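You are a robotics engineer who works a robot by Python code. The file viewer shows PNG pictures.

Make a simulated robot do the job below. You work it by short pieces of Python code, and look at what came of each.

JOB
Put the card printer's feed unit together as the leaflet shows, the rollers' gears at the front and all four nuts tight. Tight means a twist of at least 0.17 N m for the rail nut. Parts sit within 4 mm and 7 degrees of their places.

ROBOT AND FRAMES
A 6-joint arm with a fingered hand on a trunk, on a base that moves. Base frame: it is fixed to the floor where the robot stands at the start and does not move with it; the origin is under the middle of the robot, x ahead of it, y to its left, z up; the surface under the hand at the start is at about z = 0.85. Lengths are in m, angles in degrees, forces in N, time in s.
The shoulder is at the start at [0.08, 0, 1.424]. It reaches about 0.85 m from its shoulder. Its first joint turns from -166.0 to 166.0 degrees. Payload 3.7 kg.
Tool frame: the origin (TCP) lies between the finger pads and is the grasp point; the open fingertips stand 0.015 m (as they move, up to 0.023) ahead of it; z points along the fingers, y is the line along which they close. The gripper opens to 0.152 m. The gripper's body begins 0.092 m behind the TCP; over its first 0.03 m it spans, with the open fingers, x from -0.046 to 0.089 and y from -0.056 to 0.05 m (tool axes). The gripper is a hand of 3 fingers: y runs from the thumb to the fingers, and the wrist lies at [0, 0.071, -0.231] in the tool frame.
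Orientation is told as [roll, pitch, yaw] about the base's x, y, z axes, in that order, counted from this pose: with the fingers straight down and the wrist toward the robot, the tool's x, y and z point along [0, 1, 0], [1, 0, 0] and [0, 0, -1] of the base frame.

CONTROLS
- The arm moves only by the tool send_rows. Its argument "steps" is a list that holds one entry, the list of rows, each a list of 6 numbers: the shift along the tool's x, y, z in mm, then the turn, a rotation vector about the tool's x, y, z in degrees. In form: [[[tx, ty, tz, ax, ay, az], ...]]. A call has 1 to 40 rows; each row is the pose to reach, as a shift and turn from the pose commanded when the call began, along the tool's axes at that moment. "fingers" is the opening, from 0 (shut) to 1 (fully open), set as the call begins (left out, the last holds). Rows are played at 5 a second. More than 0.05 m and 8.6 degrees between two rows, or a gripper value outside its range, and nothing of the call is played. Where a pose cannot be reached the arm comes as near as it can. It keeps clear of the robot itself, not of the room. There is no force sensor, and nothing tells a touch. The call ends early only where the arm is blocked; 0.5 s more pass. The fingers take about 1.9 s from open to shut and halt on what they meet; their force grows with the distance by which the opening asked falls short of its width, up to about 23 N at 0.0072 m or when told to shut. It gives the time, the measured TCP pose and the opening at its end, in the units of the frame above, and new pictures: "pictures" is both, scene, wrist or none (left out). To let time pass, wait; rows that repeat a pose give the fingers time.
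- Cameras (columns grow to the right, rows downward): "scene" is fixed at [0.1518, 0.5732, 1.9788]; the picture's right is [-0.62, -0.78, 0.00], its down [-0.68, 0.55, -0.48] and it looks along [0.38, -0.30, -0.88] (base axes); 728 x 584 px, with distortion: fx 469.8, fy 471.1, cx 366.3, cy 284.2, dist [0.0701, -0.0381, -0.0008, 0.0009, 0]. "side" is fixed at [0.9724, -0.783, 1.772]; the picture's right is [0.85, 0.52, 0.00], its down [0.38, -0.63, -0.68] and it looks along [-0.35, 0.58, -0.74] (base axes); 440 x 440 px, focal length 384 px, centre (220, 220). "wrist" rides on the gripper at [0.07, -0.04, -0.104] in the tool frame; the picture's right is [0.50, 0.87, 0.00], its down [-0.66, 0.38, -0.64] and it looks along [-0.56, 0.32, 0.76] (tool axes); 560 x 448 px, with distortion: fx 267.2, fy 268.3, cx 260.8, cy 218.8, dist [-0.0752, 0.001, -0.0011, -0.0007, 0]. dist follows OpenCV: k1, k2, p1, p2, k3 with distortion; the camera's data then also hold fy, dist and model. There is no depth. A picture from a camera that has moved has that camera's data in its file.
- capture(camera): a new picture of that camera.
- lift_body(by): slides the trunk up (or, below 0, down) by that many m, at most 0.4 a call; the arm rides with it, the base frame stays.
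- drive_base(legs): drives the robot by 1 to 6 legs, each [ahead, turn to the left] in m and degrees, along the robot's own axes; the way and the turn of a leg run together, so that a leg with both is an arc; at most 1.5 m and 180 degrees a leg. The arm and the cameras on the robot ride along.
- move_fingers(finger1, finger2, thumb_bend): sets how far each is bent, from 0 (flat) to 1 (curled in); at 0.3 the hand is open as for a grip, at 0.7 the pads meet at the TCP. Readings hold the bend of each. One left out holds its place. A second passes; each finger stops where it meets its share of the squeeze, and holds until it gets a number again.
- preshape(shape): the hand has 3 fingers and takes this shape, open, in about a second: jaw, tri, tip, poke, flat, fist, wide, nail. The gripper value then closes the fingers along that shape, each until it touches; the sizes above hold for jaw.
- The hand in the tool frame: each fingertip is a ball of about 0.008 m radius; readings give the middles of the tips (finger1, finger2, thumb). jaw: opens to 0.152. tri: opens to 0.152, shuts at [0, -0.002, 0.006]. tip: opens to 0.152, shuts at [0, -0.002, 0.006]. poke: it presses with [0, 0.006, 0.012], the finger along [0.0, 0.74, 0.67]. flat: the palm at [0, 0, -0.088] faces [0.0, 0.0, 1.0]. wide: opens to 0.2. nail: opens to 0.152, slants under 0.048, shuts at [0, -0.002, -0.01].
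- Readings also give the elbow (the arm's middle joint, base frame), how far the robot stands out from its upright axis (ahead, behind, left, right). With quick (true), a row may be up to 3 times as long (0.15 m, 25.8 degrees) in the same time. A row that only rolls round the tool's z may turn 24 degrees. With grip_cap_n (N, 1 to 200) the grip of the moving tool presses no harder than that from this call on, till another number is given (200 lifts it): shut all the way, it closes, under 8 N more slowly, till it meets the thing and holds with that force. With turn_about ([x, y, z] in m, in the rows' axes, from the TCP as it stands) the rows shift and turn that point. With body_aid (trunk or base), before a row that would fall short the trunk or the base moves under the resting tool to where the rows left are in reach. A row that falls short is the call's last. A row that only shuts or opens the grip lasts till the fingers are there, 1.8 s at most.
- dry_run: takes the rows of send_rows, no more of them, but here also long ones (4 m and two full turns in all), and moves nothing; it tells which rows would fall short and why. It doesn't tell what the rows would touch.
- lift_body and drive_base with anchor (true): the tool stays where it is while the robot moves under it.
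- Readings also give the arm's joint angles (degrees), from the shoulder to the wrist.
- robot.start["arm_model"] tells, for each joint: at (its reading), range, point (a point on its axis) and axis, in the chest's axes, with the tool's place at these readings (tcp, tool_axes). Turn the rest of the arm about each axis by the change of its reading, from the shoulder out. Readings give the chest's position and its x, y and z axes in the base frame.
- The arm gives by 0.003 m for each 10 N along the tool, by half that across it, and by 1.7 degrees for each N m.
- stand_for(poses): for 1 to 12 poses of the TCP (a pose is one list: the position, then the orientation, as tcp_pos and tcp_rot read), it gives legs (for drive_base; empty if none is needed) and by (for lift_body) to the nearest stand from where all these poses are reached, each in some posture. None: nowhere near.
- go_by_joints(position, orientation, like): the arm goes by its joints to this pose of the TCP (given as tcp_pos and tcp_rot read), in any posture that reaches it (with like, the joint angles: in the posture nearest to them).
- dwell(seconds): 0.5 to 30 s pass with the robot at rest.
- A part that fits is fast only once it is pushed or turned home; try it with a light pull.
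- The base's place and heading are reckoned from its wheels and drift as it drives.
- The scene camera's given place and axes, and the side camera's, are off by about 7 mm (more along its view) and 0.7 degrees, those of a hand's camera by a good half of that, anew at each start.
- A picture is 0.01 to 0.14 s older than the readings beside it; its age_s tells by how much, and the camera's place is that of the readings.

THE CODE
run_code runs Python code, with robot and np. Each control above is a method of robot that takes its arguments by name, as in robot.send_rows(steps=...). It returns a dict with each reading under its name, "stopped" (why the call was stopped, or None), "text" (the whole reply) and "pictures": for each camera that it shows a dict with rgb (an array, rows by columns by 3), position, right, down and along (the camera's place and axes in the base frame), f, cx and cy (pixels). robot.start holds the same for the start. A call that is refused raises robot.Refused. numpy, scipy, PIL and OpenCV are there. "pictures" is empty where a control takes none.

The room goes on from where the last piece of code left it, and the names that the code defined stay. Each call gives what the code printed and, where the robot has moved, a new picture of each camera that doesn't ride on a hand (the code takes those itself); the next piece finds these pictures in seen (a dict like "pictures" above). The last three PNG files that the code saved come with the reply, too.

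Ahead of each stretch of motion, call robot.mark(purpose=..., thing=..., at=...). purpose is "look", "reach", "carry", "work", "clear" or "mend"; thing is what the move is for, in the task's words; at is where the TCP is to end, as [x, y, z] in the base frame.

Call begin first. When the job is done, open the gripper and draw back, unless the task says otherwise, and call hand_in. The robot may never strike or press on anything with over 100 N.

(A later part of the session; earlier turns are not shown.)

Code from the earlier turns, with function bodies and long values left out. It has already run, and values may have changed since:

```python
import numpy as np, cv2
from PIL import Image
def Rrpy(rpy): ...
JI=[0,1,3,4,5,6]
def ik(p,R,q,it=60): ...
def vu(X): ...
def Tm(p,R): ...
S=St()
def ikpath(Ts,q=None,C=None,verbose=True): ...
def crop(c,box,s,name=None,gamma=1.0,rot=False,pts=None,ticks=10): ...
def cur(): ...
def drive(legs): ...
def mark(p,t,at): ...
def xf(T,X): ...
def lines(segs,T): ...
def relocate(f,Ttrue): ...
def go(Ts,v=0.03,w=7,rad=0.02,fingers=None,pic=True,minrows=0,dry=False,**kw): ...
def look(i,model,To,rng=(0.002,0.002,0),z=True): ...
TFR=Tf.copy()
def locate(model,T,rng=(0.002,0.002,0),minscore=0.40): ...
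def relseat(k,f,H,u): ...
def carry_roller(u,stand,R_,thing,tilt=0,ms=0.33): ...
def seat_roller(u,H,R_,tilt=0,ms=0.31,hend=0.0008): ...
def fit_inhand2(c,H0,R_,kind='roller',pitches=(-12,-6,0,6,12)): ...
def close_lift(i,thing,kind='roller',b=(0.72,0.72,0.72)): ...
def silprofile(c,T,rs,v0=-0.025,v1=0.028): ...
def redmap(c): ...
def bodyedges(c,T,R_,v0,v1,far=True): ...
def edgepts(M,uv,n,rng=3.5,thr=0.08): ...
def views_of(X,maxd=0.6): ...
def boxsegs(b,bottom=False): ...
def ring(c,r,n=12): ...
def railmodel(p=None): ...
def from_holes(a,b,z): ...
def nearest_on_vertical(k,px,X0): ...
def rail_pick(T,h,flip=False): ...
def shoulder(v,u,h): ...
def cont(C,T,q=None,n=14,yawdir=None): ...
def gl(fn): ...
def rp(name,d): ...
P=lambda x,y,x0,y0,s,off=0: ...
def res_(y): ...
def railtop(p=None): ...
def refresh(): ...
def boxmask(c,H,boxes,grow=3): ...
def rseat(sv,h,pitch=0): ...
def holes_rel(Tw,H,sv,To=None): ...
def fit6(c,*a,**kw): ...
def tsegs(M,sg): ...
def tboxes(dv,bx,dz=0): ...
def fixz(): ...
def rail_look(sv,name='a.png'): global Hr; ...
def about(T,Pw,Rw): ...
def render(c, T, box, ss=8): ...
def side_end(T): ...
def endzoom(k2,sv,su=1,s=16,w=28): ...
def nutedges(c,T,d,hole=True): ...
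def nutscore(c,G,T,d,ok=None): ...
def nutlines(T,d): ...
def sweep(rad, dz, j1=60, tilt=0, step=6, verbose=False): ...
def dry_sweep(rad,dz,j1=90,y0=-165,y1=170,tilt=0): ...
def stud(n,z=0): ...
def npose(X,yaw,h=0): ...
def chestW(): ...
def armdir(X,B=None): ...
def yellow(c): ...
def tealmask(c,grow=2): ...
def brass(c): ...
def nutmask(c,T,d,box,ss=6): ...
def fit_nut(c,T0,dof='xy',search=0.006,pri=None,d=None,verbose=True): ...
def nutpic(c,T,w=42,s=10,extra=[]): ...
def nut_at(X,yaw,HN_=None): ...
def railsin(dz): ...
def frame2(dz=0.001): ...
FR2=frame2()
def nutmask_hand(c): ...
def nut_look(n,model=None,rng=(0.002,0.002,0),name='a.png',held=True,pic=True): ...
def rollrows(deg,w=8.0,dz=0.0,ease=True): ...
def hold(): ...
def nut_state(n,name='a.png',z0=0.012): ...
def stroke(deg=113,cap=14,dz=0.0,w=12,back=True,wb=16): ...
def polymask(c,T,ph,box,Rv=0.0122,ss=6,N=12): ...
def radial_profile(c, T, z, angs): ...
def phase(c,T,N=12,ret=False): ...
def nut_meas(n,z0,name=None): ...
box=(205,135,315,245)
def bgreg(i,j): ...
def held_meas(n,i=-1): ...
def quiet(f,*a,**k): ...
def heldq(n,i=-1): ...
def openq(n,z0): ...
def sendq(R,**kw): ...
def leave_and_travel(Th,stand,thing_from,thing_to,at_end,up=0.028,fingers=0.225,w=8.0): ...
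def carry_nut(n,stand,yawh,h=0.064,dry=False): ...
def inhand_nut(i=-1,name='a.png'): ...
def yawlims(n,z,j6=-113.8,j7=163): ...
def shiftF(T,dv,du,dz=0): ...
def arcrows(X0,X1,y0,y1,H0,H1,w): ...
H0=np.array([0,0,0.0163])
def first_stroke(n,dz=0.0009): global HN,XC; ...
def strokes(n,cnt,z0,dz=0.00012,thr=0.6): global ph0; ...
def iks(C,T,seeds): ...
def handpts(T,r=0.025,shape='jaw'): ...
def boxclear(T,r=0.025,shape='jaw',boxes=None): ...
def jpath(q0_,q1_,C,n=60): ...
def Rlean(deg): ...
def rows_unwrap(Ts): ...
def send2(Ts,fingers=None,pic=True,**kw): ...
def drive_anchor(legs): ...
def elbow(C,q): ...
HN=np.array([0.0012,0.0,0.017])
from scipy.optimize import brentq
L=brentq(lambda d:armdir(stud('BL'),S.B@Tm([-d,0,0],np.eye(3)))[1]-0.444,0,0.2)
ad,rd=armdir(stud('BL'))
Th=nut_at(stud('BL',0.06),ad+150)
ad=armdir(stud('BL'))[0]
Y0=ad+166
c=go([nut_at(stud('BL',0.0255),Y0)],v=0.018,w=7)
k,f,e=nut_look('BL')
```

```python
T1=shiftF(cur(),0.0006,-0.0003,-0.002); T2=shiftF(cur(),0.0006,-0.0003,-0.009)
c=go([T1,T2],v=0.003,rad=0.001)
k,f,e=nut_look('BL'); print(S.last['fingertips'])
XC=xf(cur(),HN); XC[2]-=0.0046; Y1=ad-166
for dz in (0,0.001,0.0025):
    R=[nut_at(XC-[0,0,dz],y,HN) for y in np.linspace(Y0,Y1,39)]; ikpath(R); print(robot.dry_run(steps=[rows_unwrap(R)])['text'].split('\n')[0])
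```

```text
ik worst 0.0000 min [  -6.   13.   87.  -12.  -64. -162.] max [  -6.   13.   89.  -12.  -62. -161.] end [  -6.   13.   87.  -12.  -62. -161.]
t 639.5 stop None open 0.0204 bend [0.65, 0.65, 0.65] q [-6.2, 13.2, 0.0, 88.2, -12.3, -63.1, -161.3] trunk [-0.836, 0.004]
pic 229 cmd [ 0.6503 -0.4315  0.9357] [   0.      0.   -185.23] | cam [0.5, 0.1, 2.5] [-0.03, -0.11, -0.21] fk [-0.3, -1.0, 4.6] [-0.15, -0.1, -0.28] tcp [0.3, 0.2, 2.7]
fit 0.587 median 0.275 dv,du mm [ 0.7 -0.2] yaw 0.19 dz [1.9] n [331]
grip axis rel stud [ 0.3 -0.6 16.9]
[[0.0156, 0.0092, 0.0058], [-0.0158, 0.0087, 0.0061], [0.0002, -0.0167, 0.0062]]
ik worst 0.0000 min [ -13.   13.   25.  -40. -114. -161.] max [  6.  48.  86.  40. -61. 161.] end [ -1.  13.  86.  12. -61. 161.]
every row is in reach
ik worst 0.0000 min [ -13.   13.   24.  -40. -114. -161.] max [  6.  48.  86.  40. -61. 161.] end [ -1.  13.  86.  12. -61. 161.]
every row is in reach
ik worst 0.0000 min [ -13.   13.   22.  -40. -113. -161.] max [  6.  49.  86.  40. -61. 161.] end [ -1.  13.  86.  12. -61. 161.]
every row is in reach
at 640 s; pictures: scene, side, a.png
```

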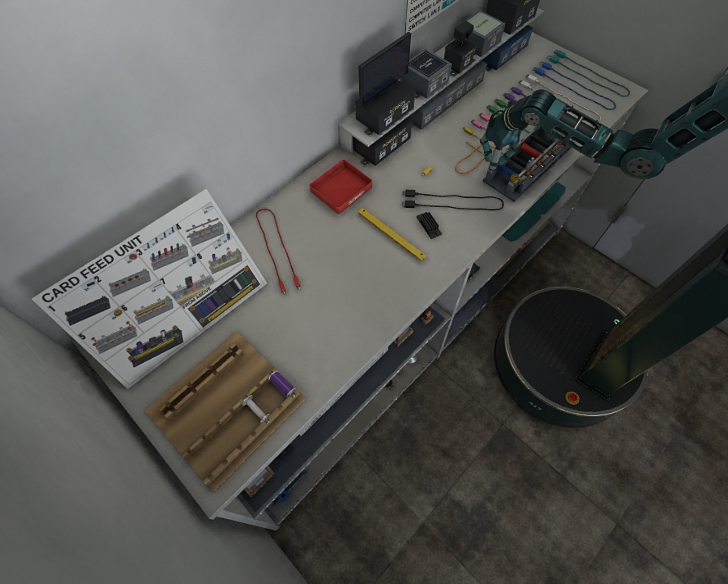

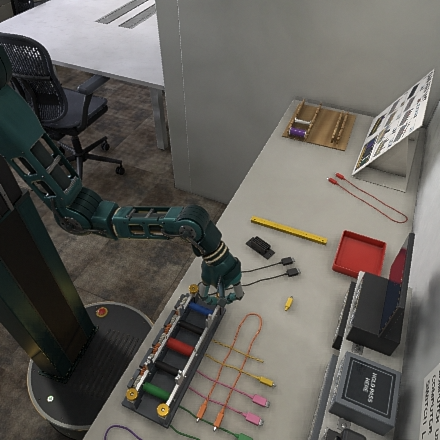

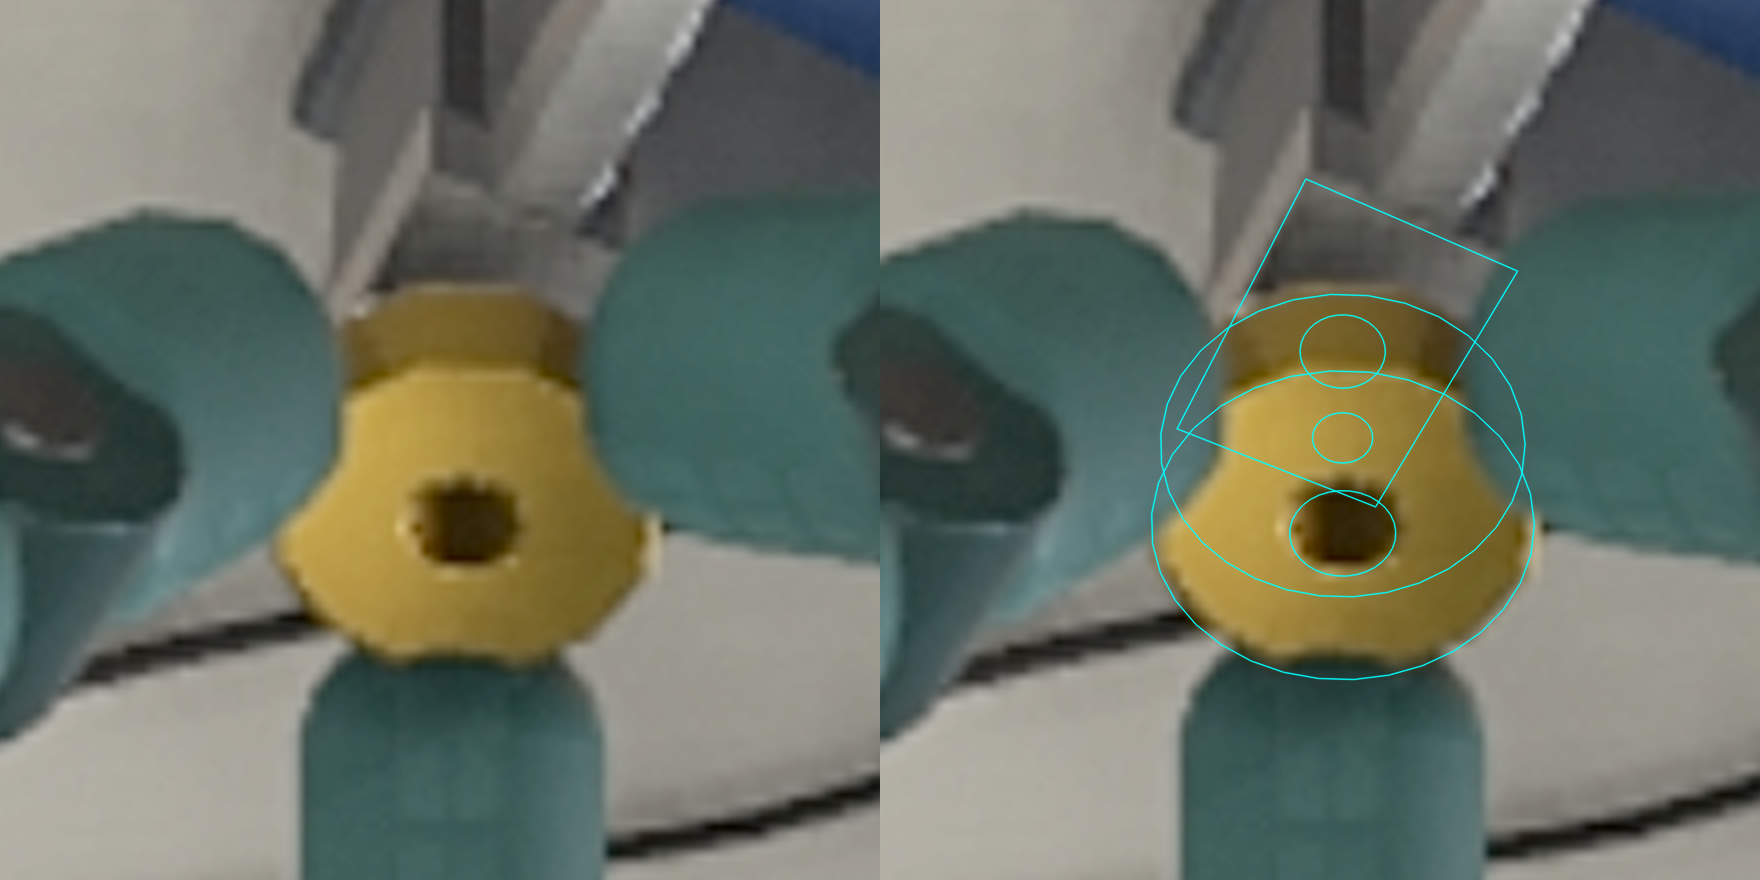

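```python
XC=xf(cur(),HN); XC[2]-=0.0049; XC+=TFR[:3,:3]@[-0.0001,0.0003,0]
c=go([nut_at(XC,Y0)],v=0.002,w=6)
k,f,e=nut_look('BL',name='b.png'); assert e[2]<0.0142
X1=XC-[0,0,0.0011]; HN=np.array([0.0014,0.0,0.017])
R=arcrows(XC,X1,Y0,Y1,np.array([0.0012,0,0.017]),HN,12); mark('work','rail nut',R[-1][:3,3])
try: c=send2(R)
except robot.Refused as ex:
    print('refused',ex); R=[nut_at(XC*(1-t)+X1*t,Y0*(1-t)+Y1*t,HN) for t in np.linspace(0,1,41)[1:]]; c=send2(R)
XC=X1; print(heldq('BL'))
Image.fromarray(crop(S.W[-1],box,8,None,1.5)).save('a.png')
```

```text
ik worst 0.0000 min [  -6.   13.   86.  -12.  -62. -161.] max [  -6.   13.   87.  -12.  -61. -161.] end [  -6.   13.   86.  -12.  -61. -161.]
t 640.8 stop None open 0.0202 bend [0.65, 0.65, 0.65] q [-6.3, 13.1, 0.0, 87.3, -12.5, -62.1, -161.0] trunk [-0.836, 0.004]
pic 230 cmd [ 0.6502 -0.4312  0.9308] [   0.      0.   -185.23] | cam [0.2, -0.7, 2.5] [-0.17, -0.08, -0.26] fk [-0.4, -0.8, 4.8] [-0.2, -0.14, -0.23] tcp [-0.5, -1.0, 3.1]
fit 0.588 median 0.242 dv,du mm [0.9 0.5] yaw 0.12 dz [1.6] n [314]
grip axis rel stud [-0.2 -1.2 12.4]
t 647.1 stop None open 0.0209 bend [0.65, 0.65, 0.65] q [-0.9, 12.9, 0.0, 87.4, 12.1, -61.7, 161.4] trunk [-0.836, 0.004]
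pic 231 cmd [ 0.6495 -0.4311  0.9297] [   0.      0.   -157.23] | cam [1.3, 1.1, 2.4] [0.06, -0.37, 0.07] fk [0.1, -0.7, 5.3] [0.09, -0.33, -0.01] tcp [-0.1, -0.3, 4.5]
{'pic': 231, 'z': np.float64(12.45), 'lagp': -0.18, 'lagr': 0.03, 'az': [0.5, -2.6, -0.3], 'ph': 18.3, 'j7': 161.4}
at 647 s; pictures: scene, side, b.png, a.png
```

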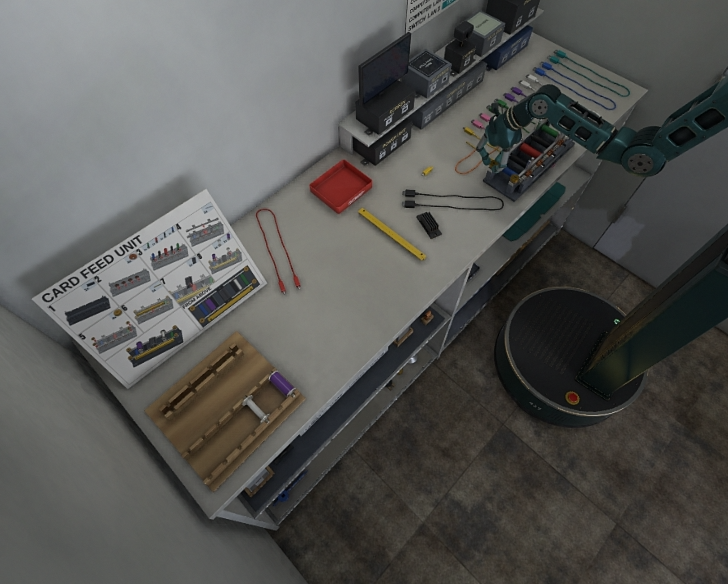

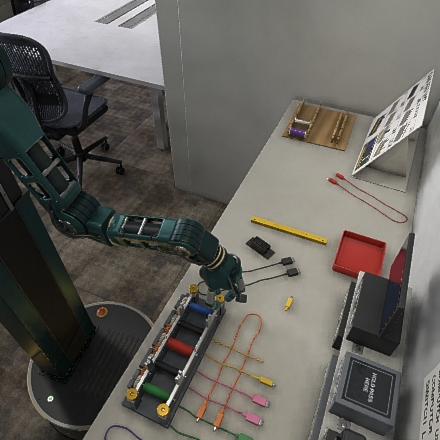

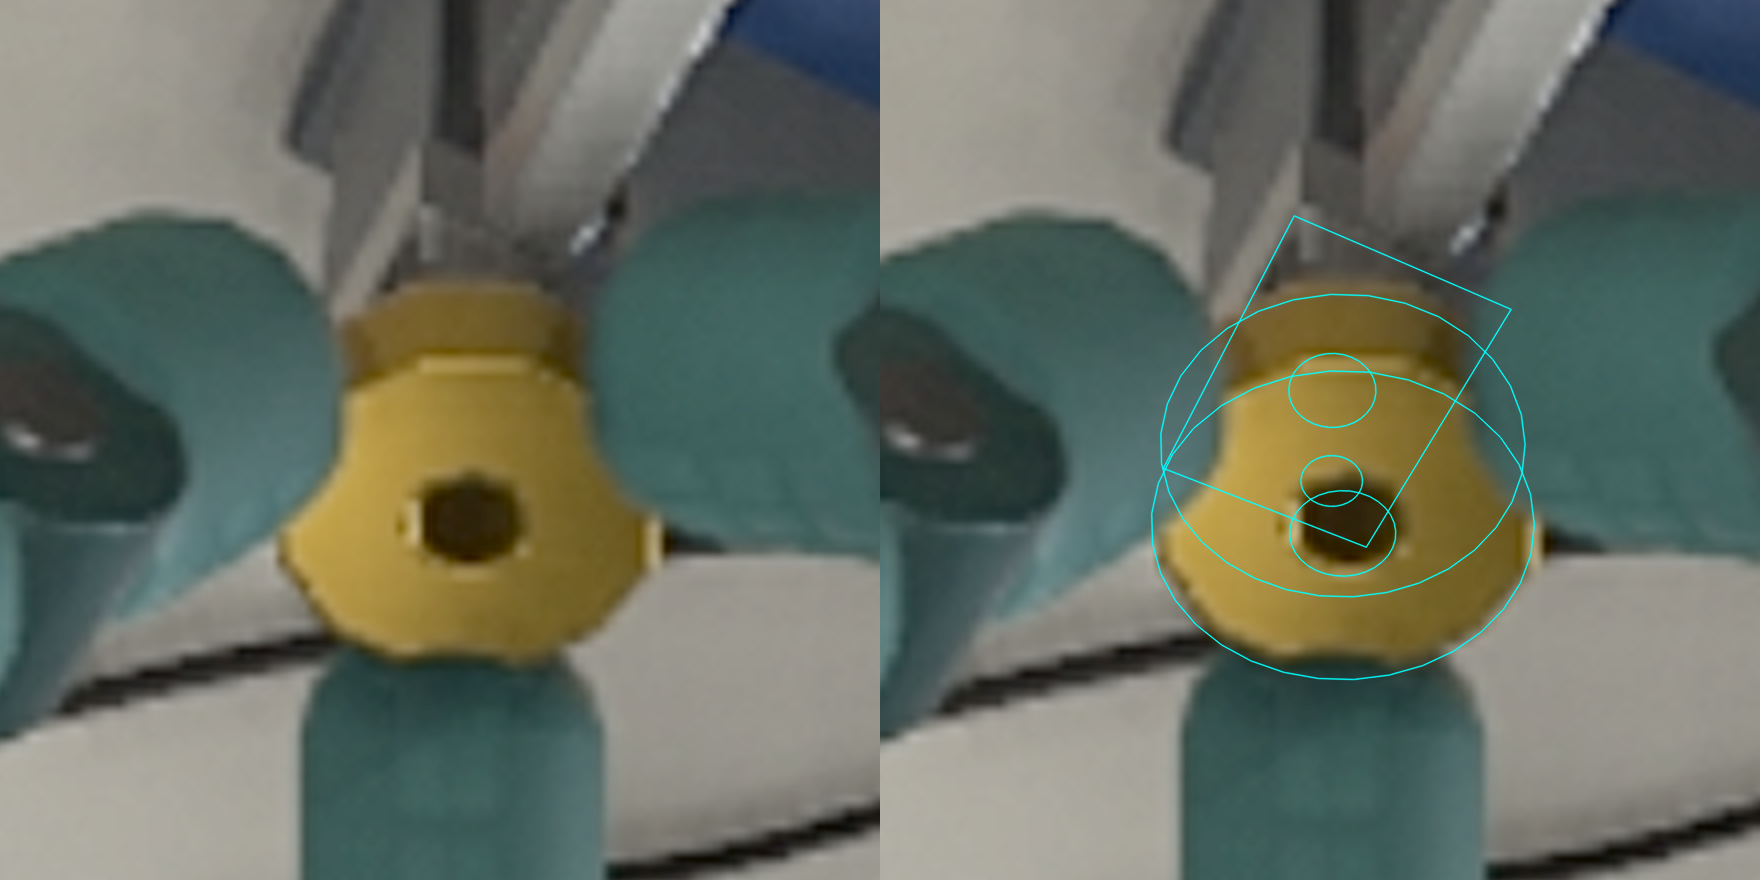

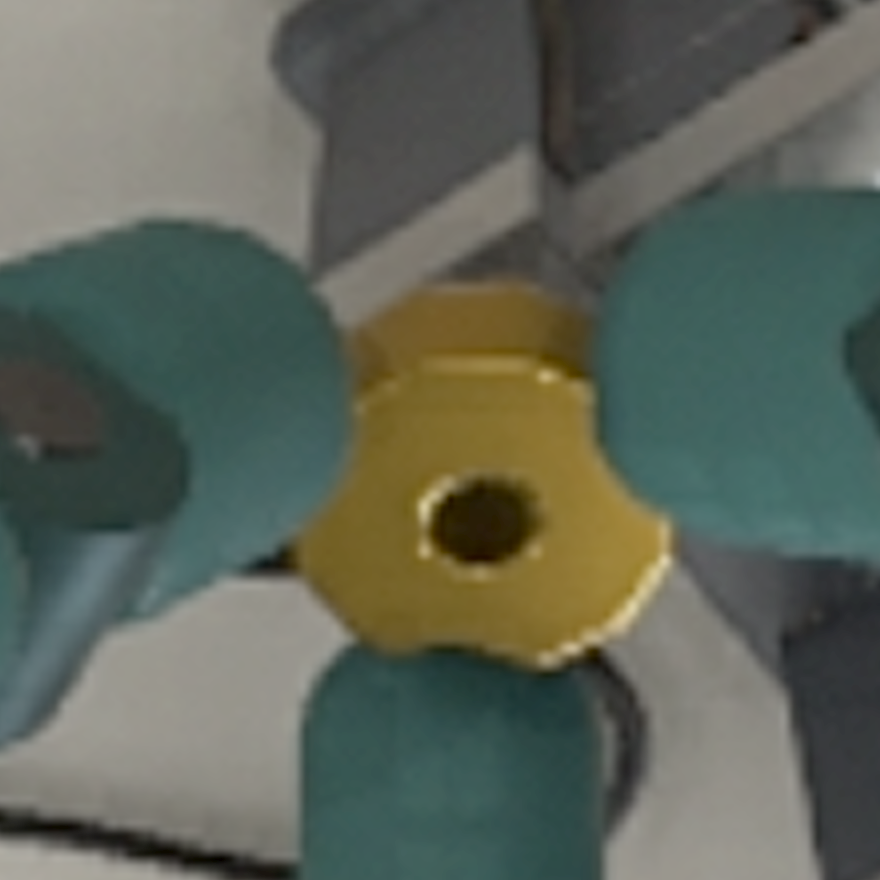

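```python
def sendq2(R,**kw):
    quiet(send2,R,**kw)
    if S.last['stopped']: print(S.last['text']); raise Exception('stopped')
sendq2(hold()+arcrows(XC,XC,Y1,Y0,HN,H0,17),fingers=0.215); HN=H0.copy(); o=openq('BL',0.0118); print(o,S.last['opening']); ph0=o['ph']
```

```text
{'pic': 232, 'z': np.float64(9.37), 'ph': 13.1, 'grip': [0.4, -0.0, 11.1]} 0.0323
at 653 s; pictures: scene, side, a.png
```

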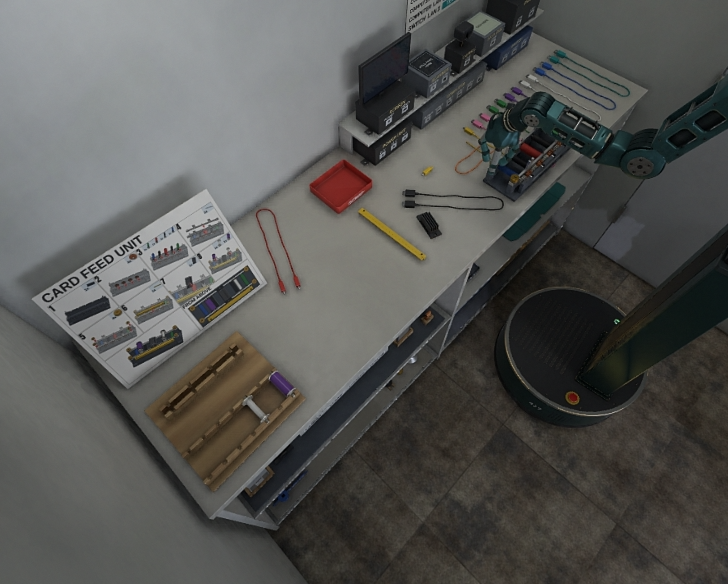

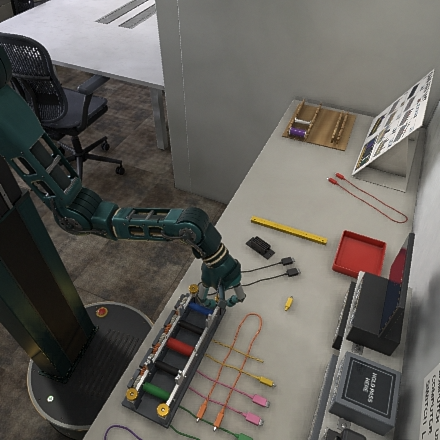

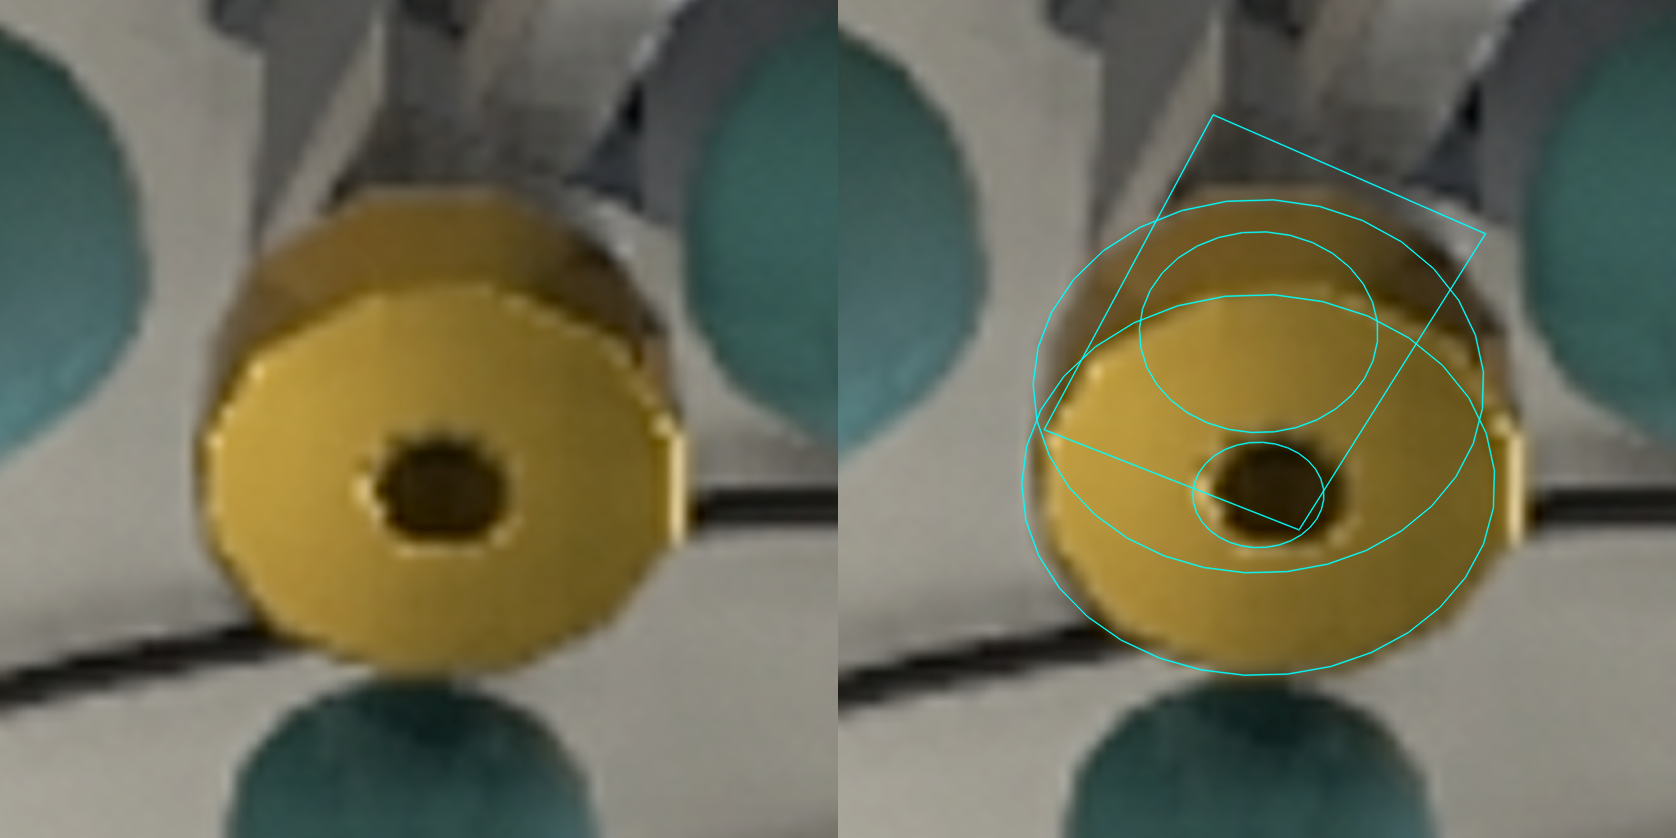

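```python
def long_stroke(y0,y1,dz,cap,shift=(0,0),w=15):
    global XC
    X0=XC+TFR[:3,:3]@[shift[0],shift[1],0]; X1=X0-[0,0,dz]
    R=[nut_at(X0,y0)]+arcrows(X0,X1,y0,y1,HN,HN,w)
    t=robot.dry_run(steps=[rows_unwrap(R)])['text']; assert 'every row is in reach' in t,t
    sendq2(R,fingers=0,grip_cap_n=cap); XC=X1; h=heldq('BL'); print('held',h); return h
def back(y0,y1,z0):
    R=hold()+arcrows(XC,XC,y0,y1,HN,HN,20)
    sendq2(R,fingers=0.215); o=openq('BL',z0); print('   open',o,S.last['opening']); return o
h=long_stroke(Y0,Y1,0.0007,14,(-0.0008,-0.0005)); i1=len(S.W)-1
o=back(Y1,Y0,0.009)
Image.fromarray(np.hstack([crop(S.W[i1],box,8,None,1.5),crop(S.W[-1],box,8,None,1.5)])).save('b.png')
```

```text
held {'pic': 233, 'z': np.float64(11.34), 'lagp': -0.54, 'lagr': -0.29, 'az': [-3.3, 4.0, 1.6], 'ph': 22.6, 'j7': 161.3}
   open {'pic': 234, 'z': np.float64(8.63), 'ph': 16.5, 'grip': [0.1, -0.5, 11.4]} 0.0341
at 663 s; pictures: scene, side, a.png, b.png
```

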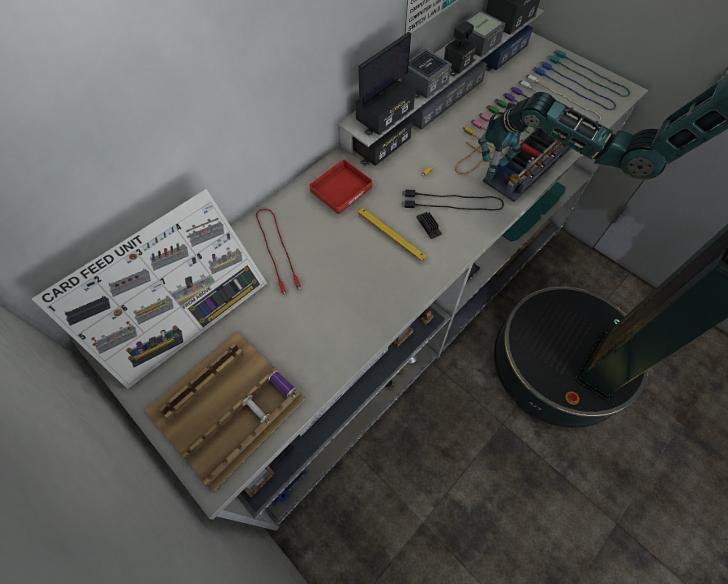

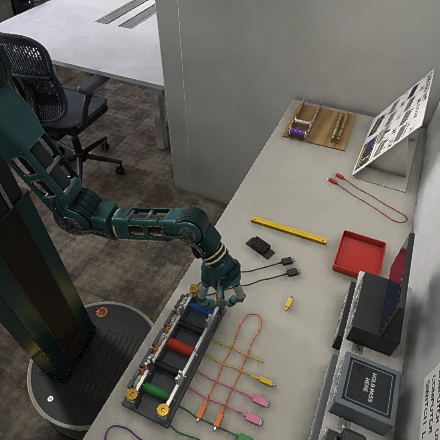

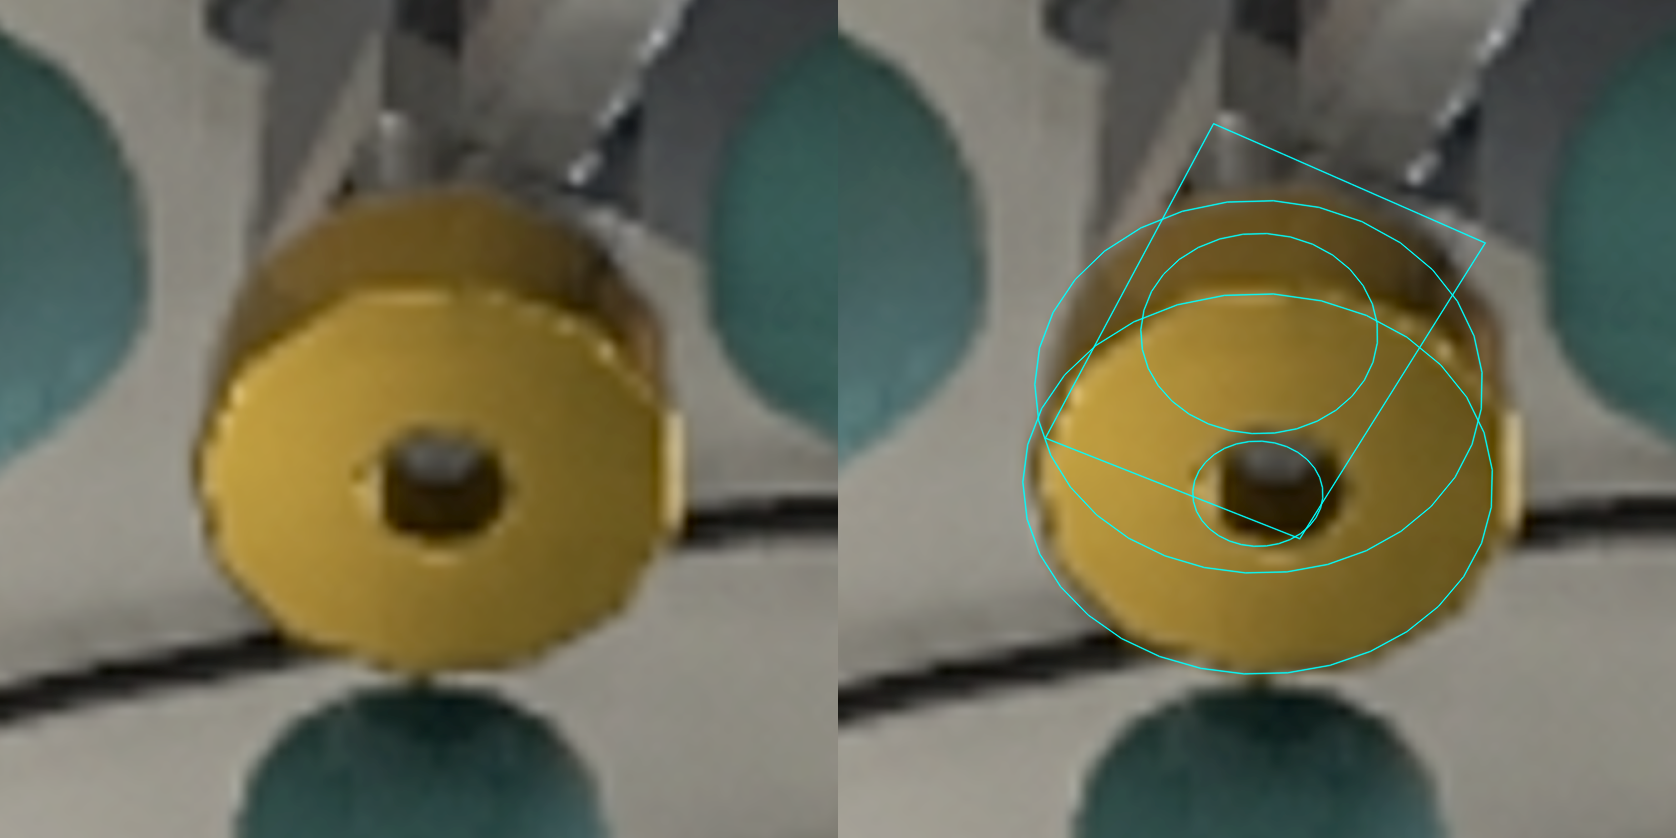

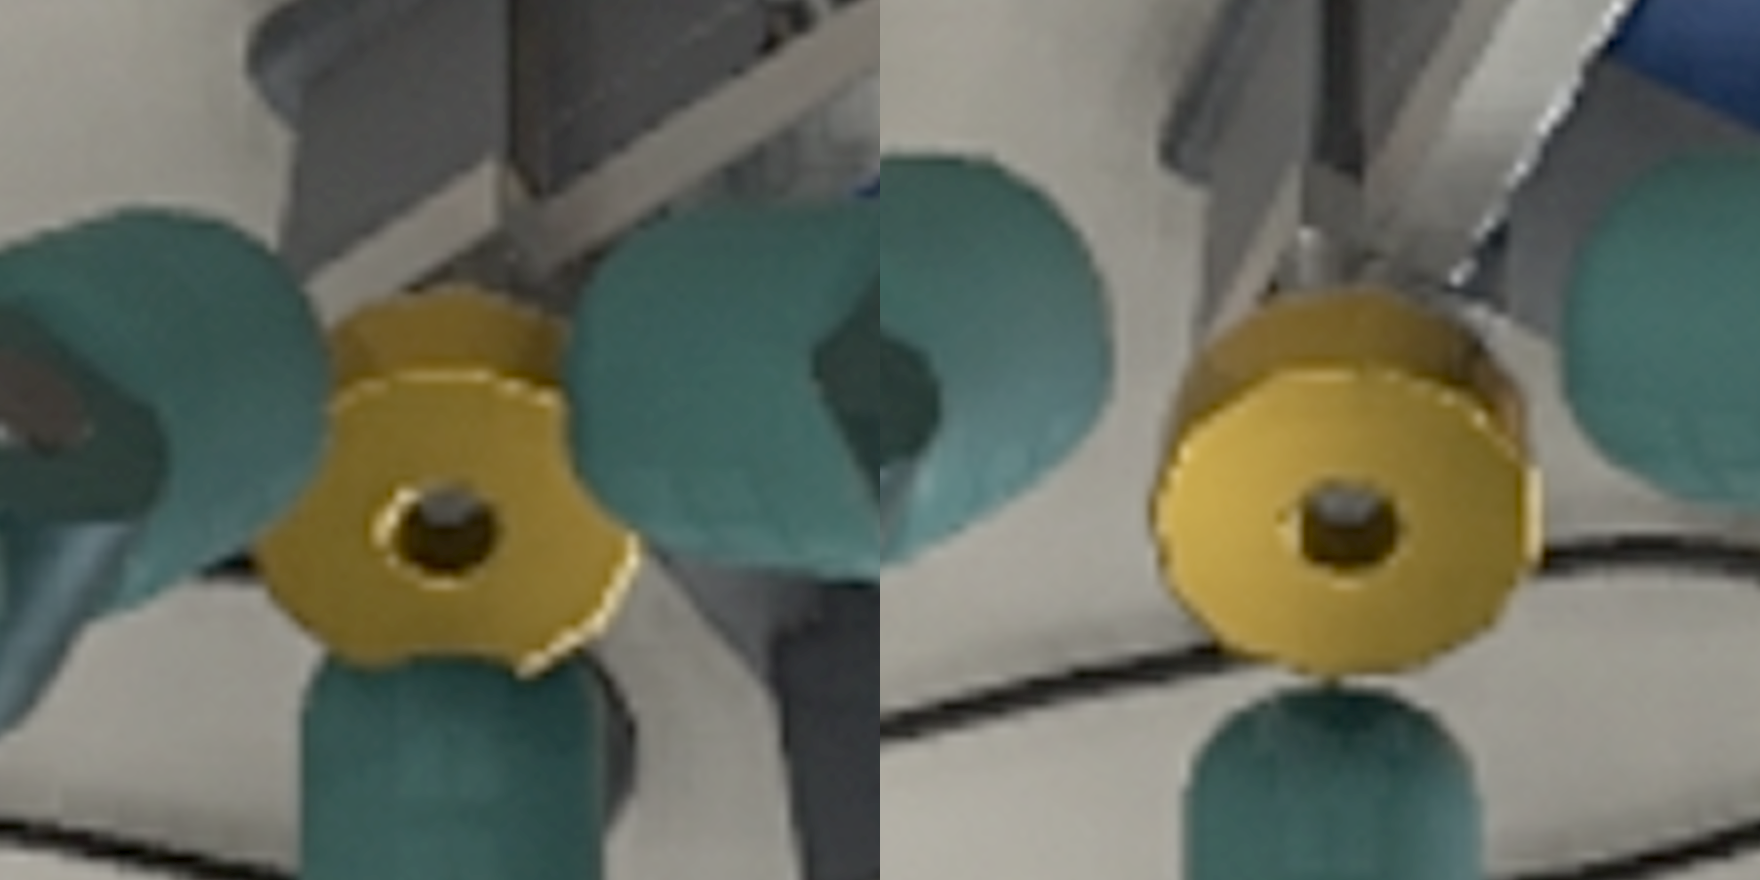

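```python
h=long_stroke(Y0,Y1,0.0010,14); i1=len(S.W)-1
YM=ad+80
X1=XC-[0,0,0.0005]
sendq2(hold()+arcrows(XC,X1,Y1,YM,HN,HN,20),fingers=0.215); XC=X1; o=openq('BL',0.010); print(o)
Image.fromarray(np.hstack([crop(S.W[i1],box,8,None,1.5),crop(S.W[-1],box,8,None,1.5)])).save('b.png')
```

```text
held {'pic': 235, 'z': np.float64(11.04), 'lagp': -0.46, 'lagr': -0.32, 'az': [0.3, -0.9, 1.8], 'ph': 21.0, 'j7': 161.3}
{'pic': 236, 'z': np.float64(9.04), 'ph': 15.2, 'grip': [0.9, -0.8, 9.9]}
at 674 s; pictures: scene, side, a.png, b.png
```

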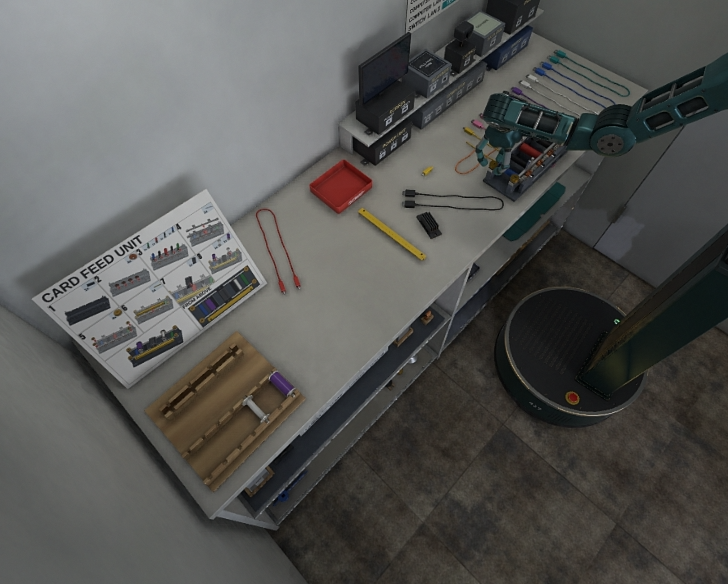

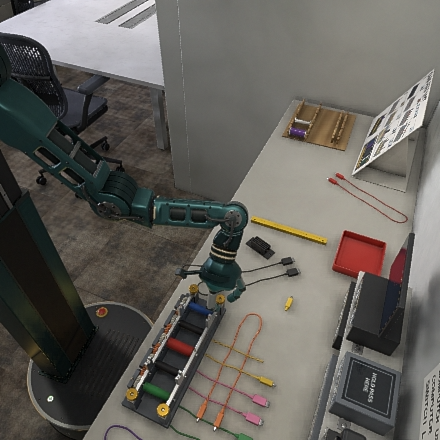

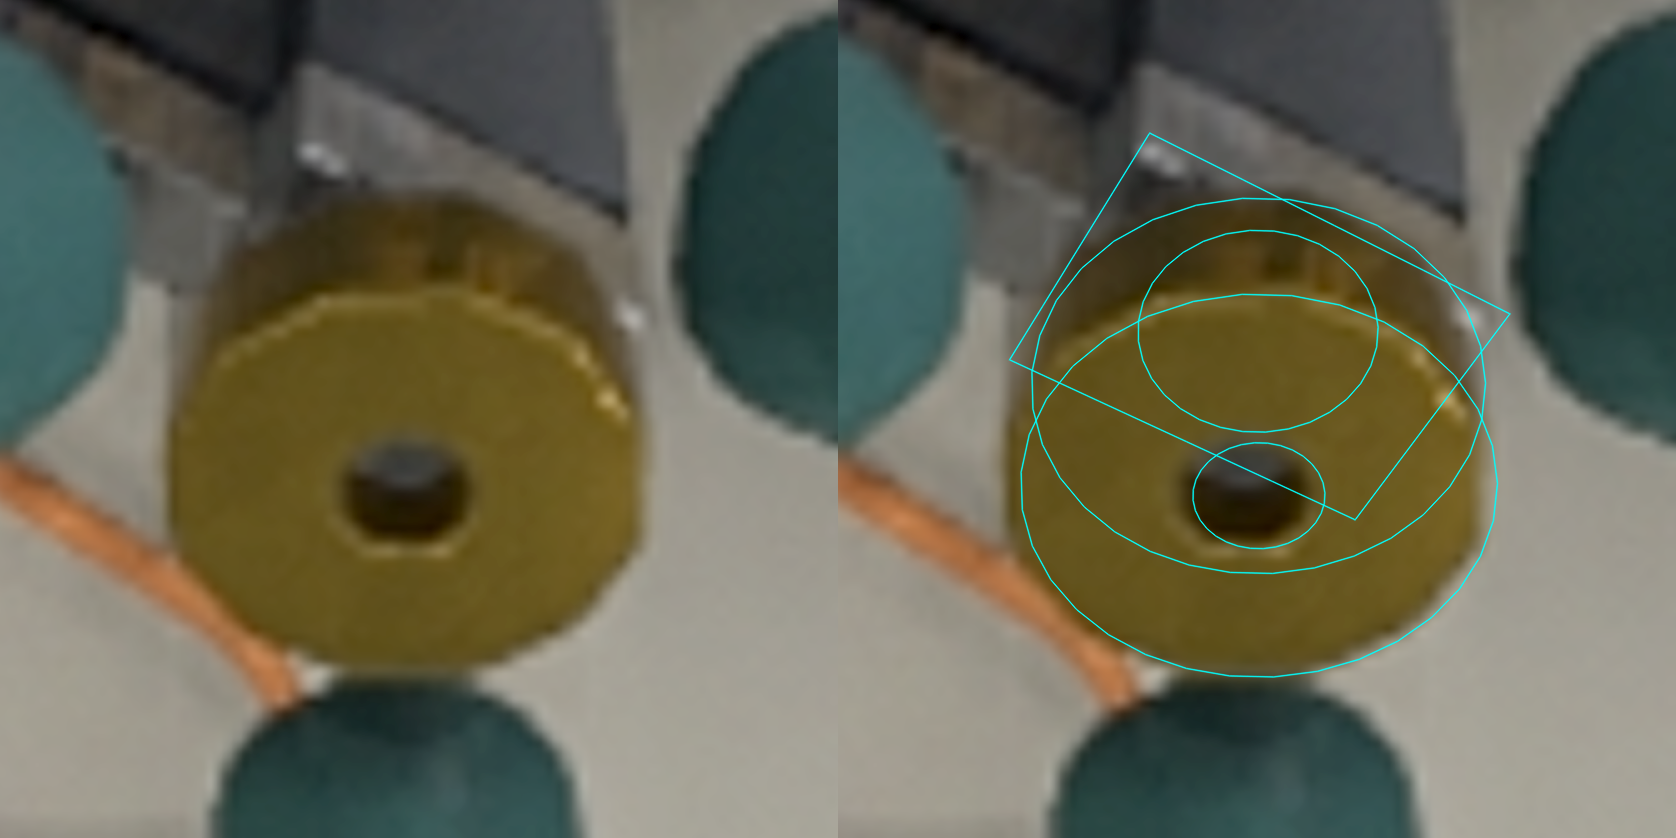

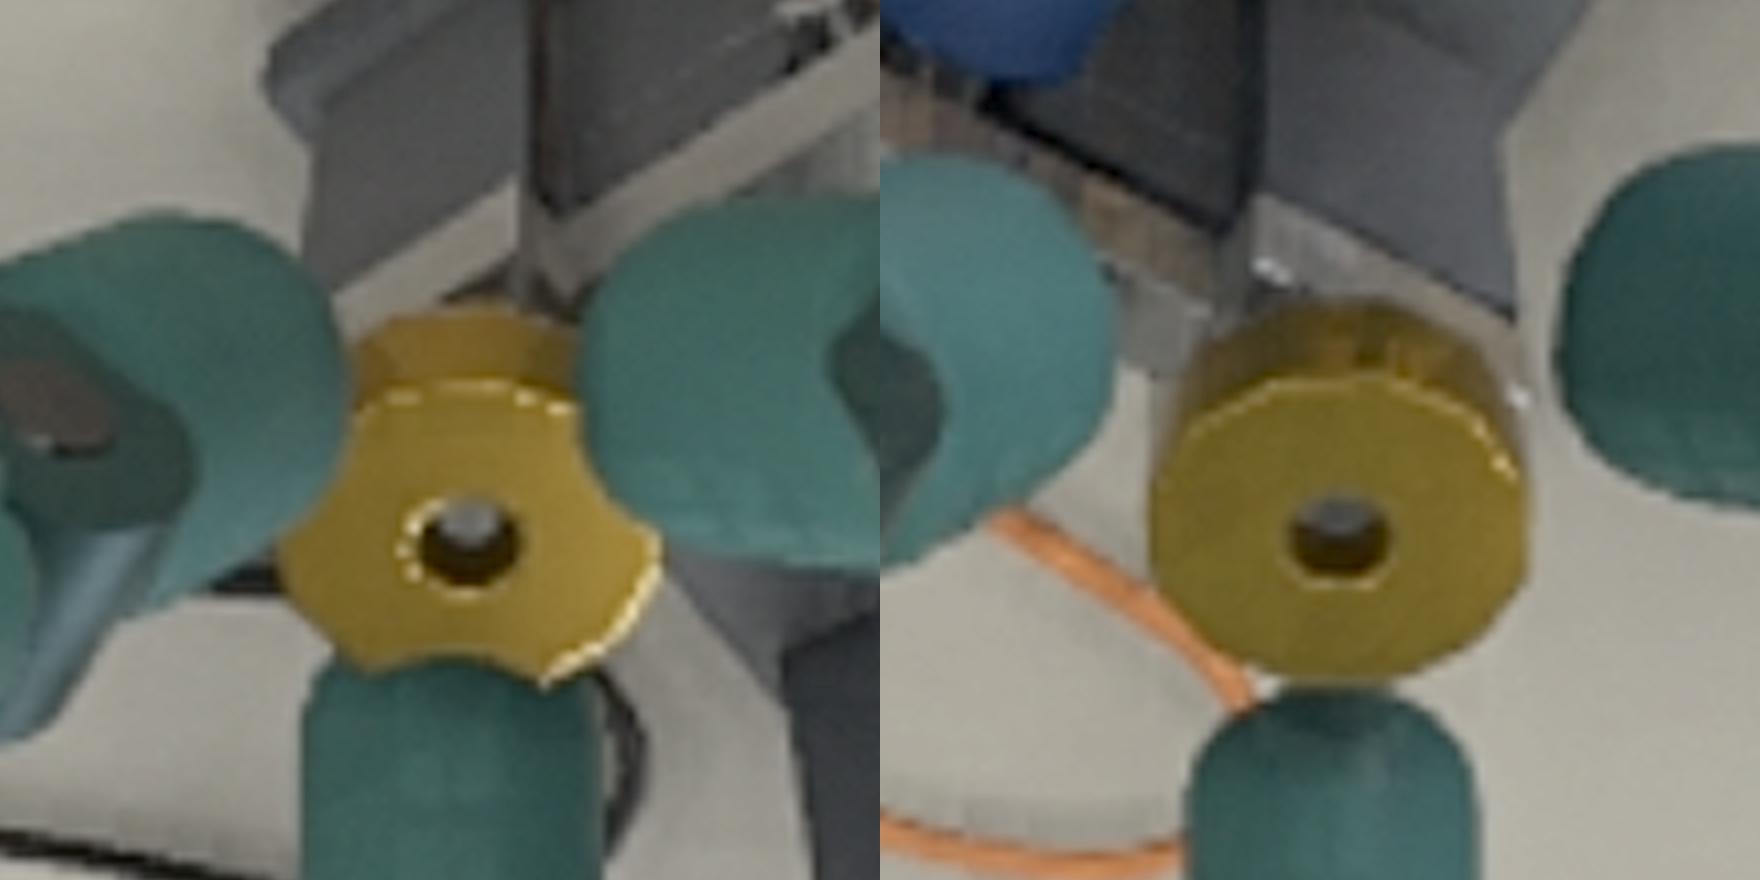

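```python
h=long_stroke(YM,YM-150,0.0004,200); i1=len(S.W)-1
c=S.W[-1]; print(np.round((c['relfk'][:3,3]-c['relcmd'][:3,3])*1e3,1),np.round(np.hypot(c['tips'][:,0],c['tips'][:,1])*1e3,1))
Image.fromarray(np.hstack([crop(S.W[236],box,8,None,1.5),crop(S.W[-1],box,8,None,1.5)])).save('b.png')
```

```text
held {'pic': 237, 'z': np.float64(7.38), 'lagp': -0.41, 'lagr': -0.23, 'az': [1.2, -0.0, -0.3], 'ph': 22.9, 'j7': 66.3}
[-1.4 -0.8  3.9] [17.5 17.  16.8]
at 677 s; pictures: scene, side, b.png
```

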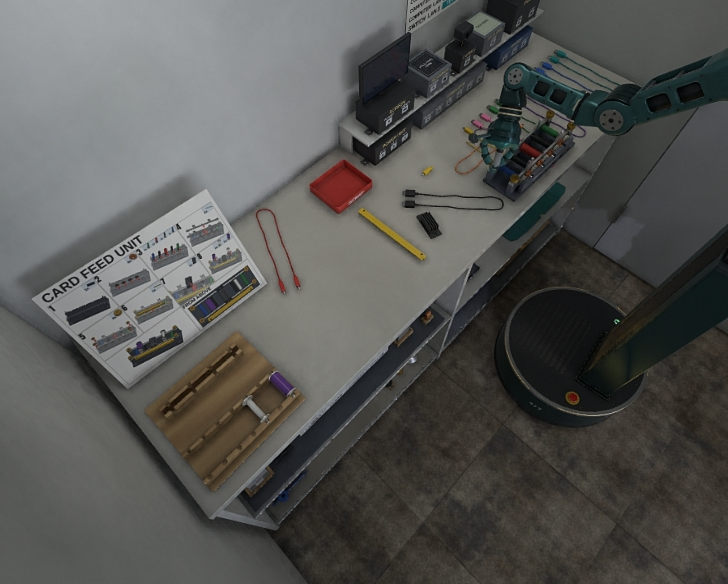

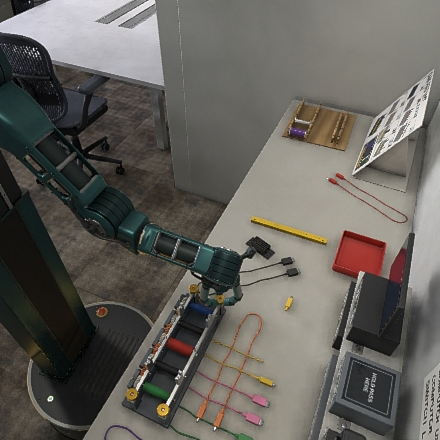

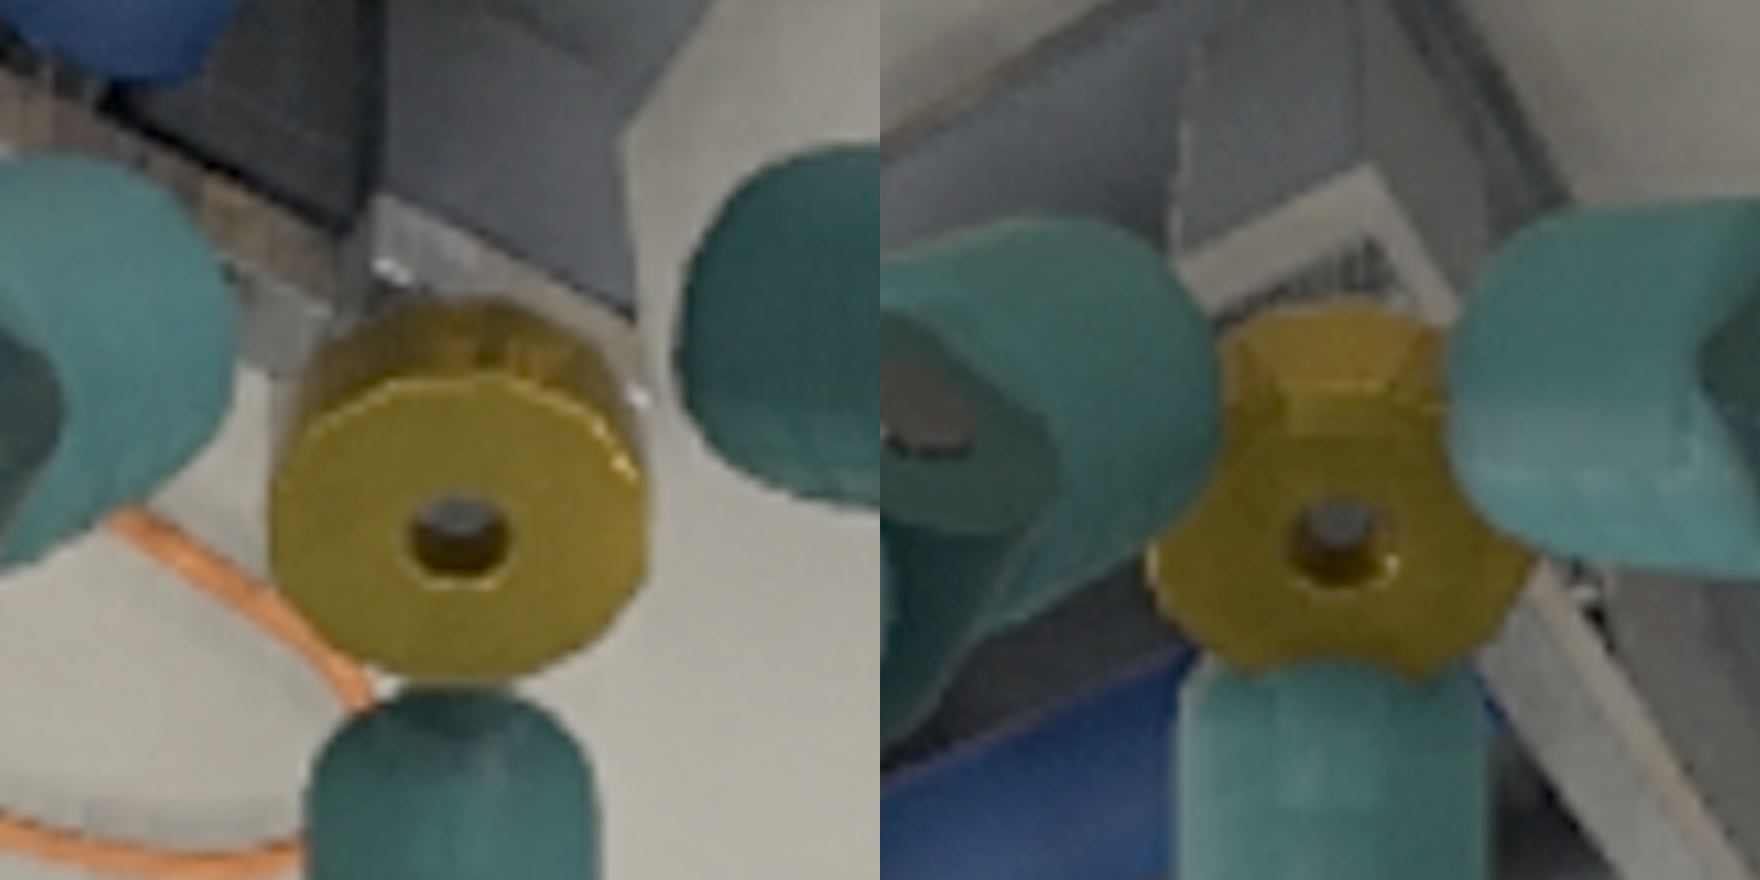

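```python
X1=XC-[0,0,0.0002]
sendq2(arcrows(XC,X1,YM-150,Y1,HN,HN,12)); XC=X1; h=heldq('BL'); print(h)
c=S.W[-1]; print(np.round((c['relfk'][:3,3]-c['relcmd'][:3,3])*1e3,1),np.round(np.hypot(c['tips'][:,0],c['tips'][:,1])*1e3,1))
Image.fromarray(np.hstack([crop(S.W[237],box,8,None,1.5),crop(S.W[-1],box,8,None,1.5)])).save('b.png')
```

```text
{'pic': 238, 'z': np.float64(10.52), 'lagp': 0.31, 'lagr': 0.5, 'az': [-0.1, 0.2, 0.7], 'ph': 4.9, 'j7': 160.4}
[-0.6  0.4  5.3] [18.2 16.5 16.4]
at 680 s; pictures: scene, side, b.png
```

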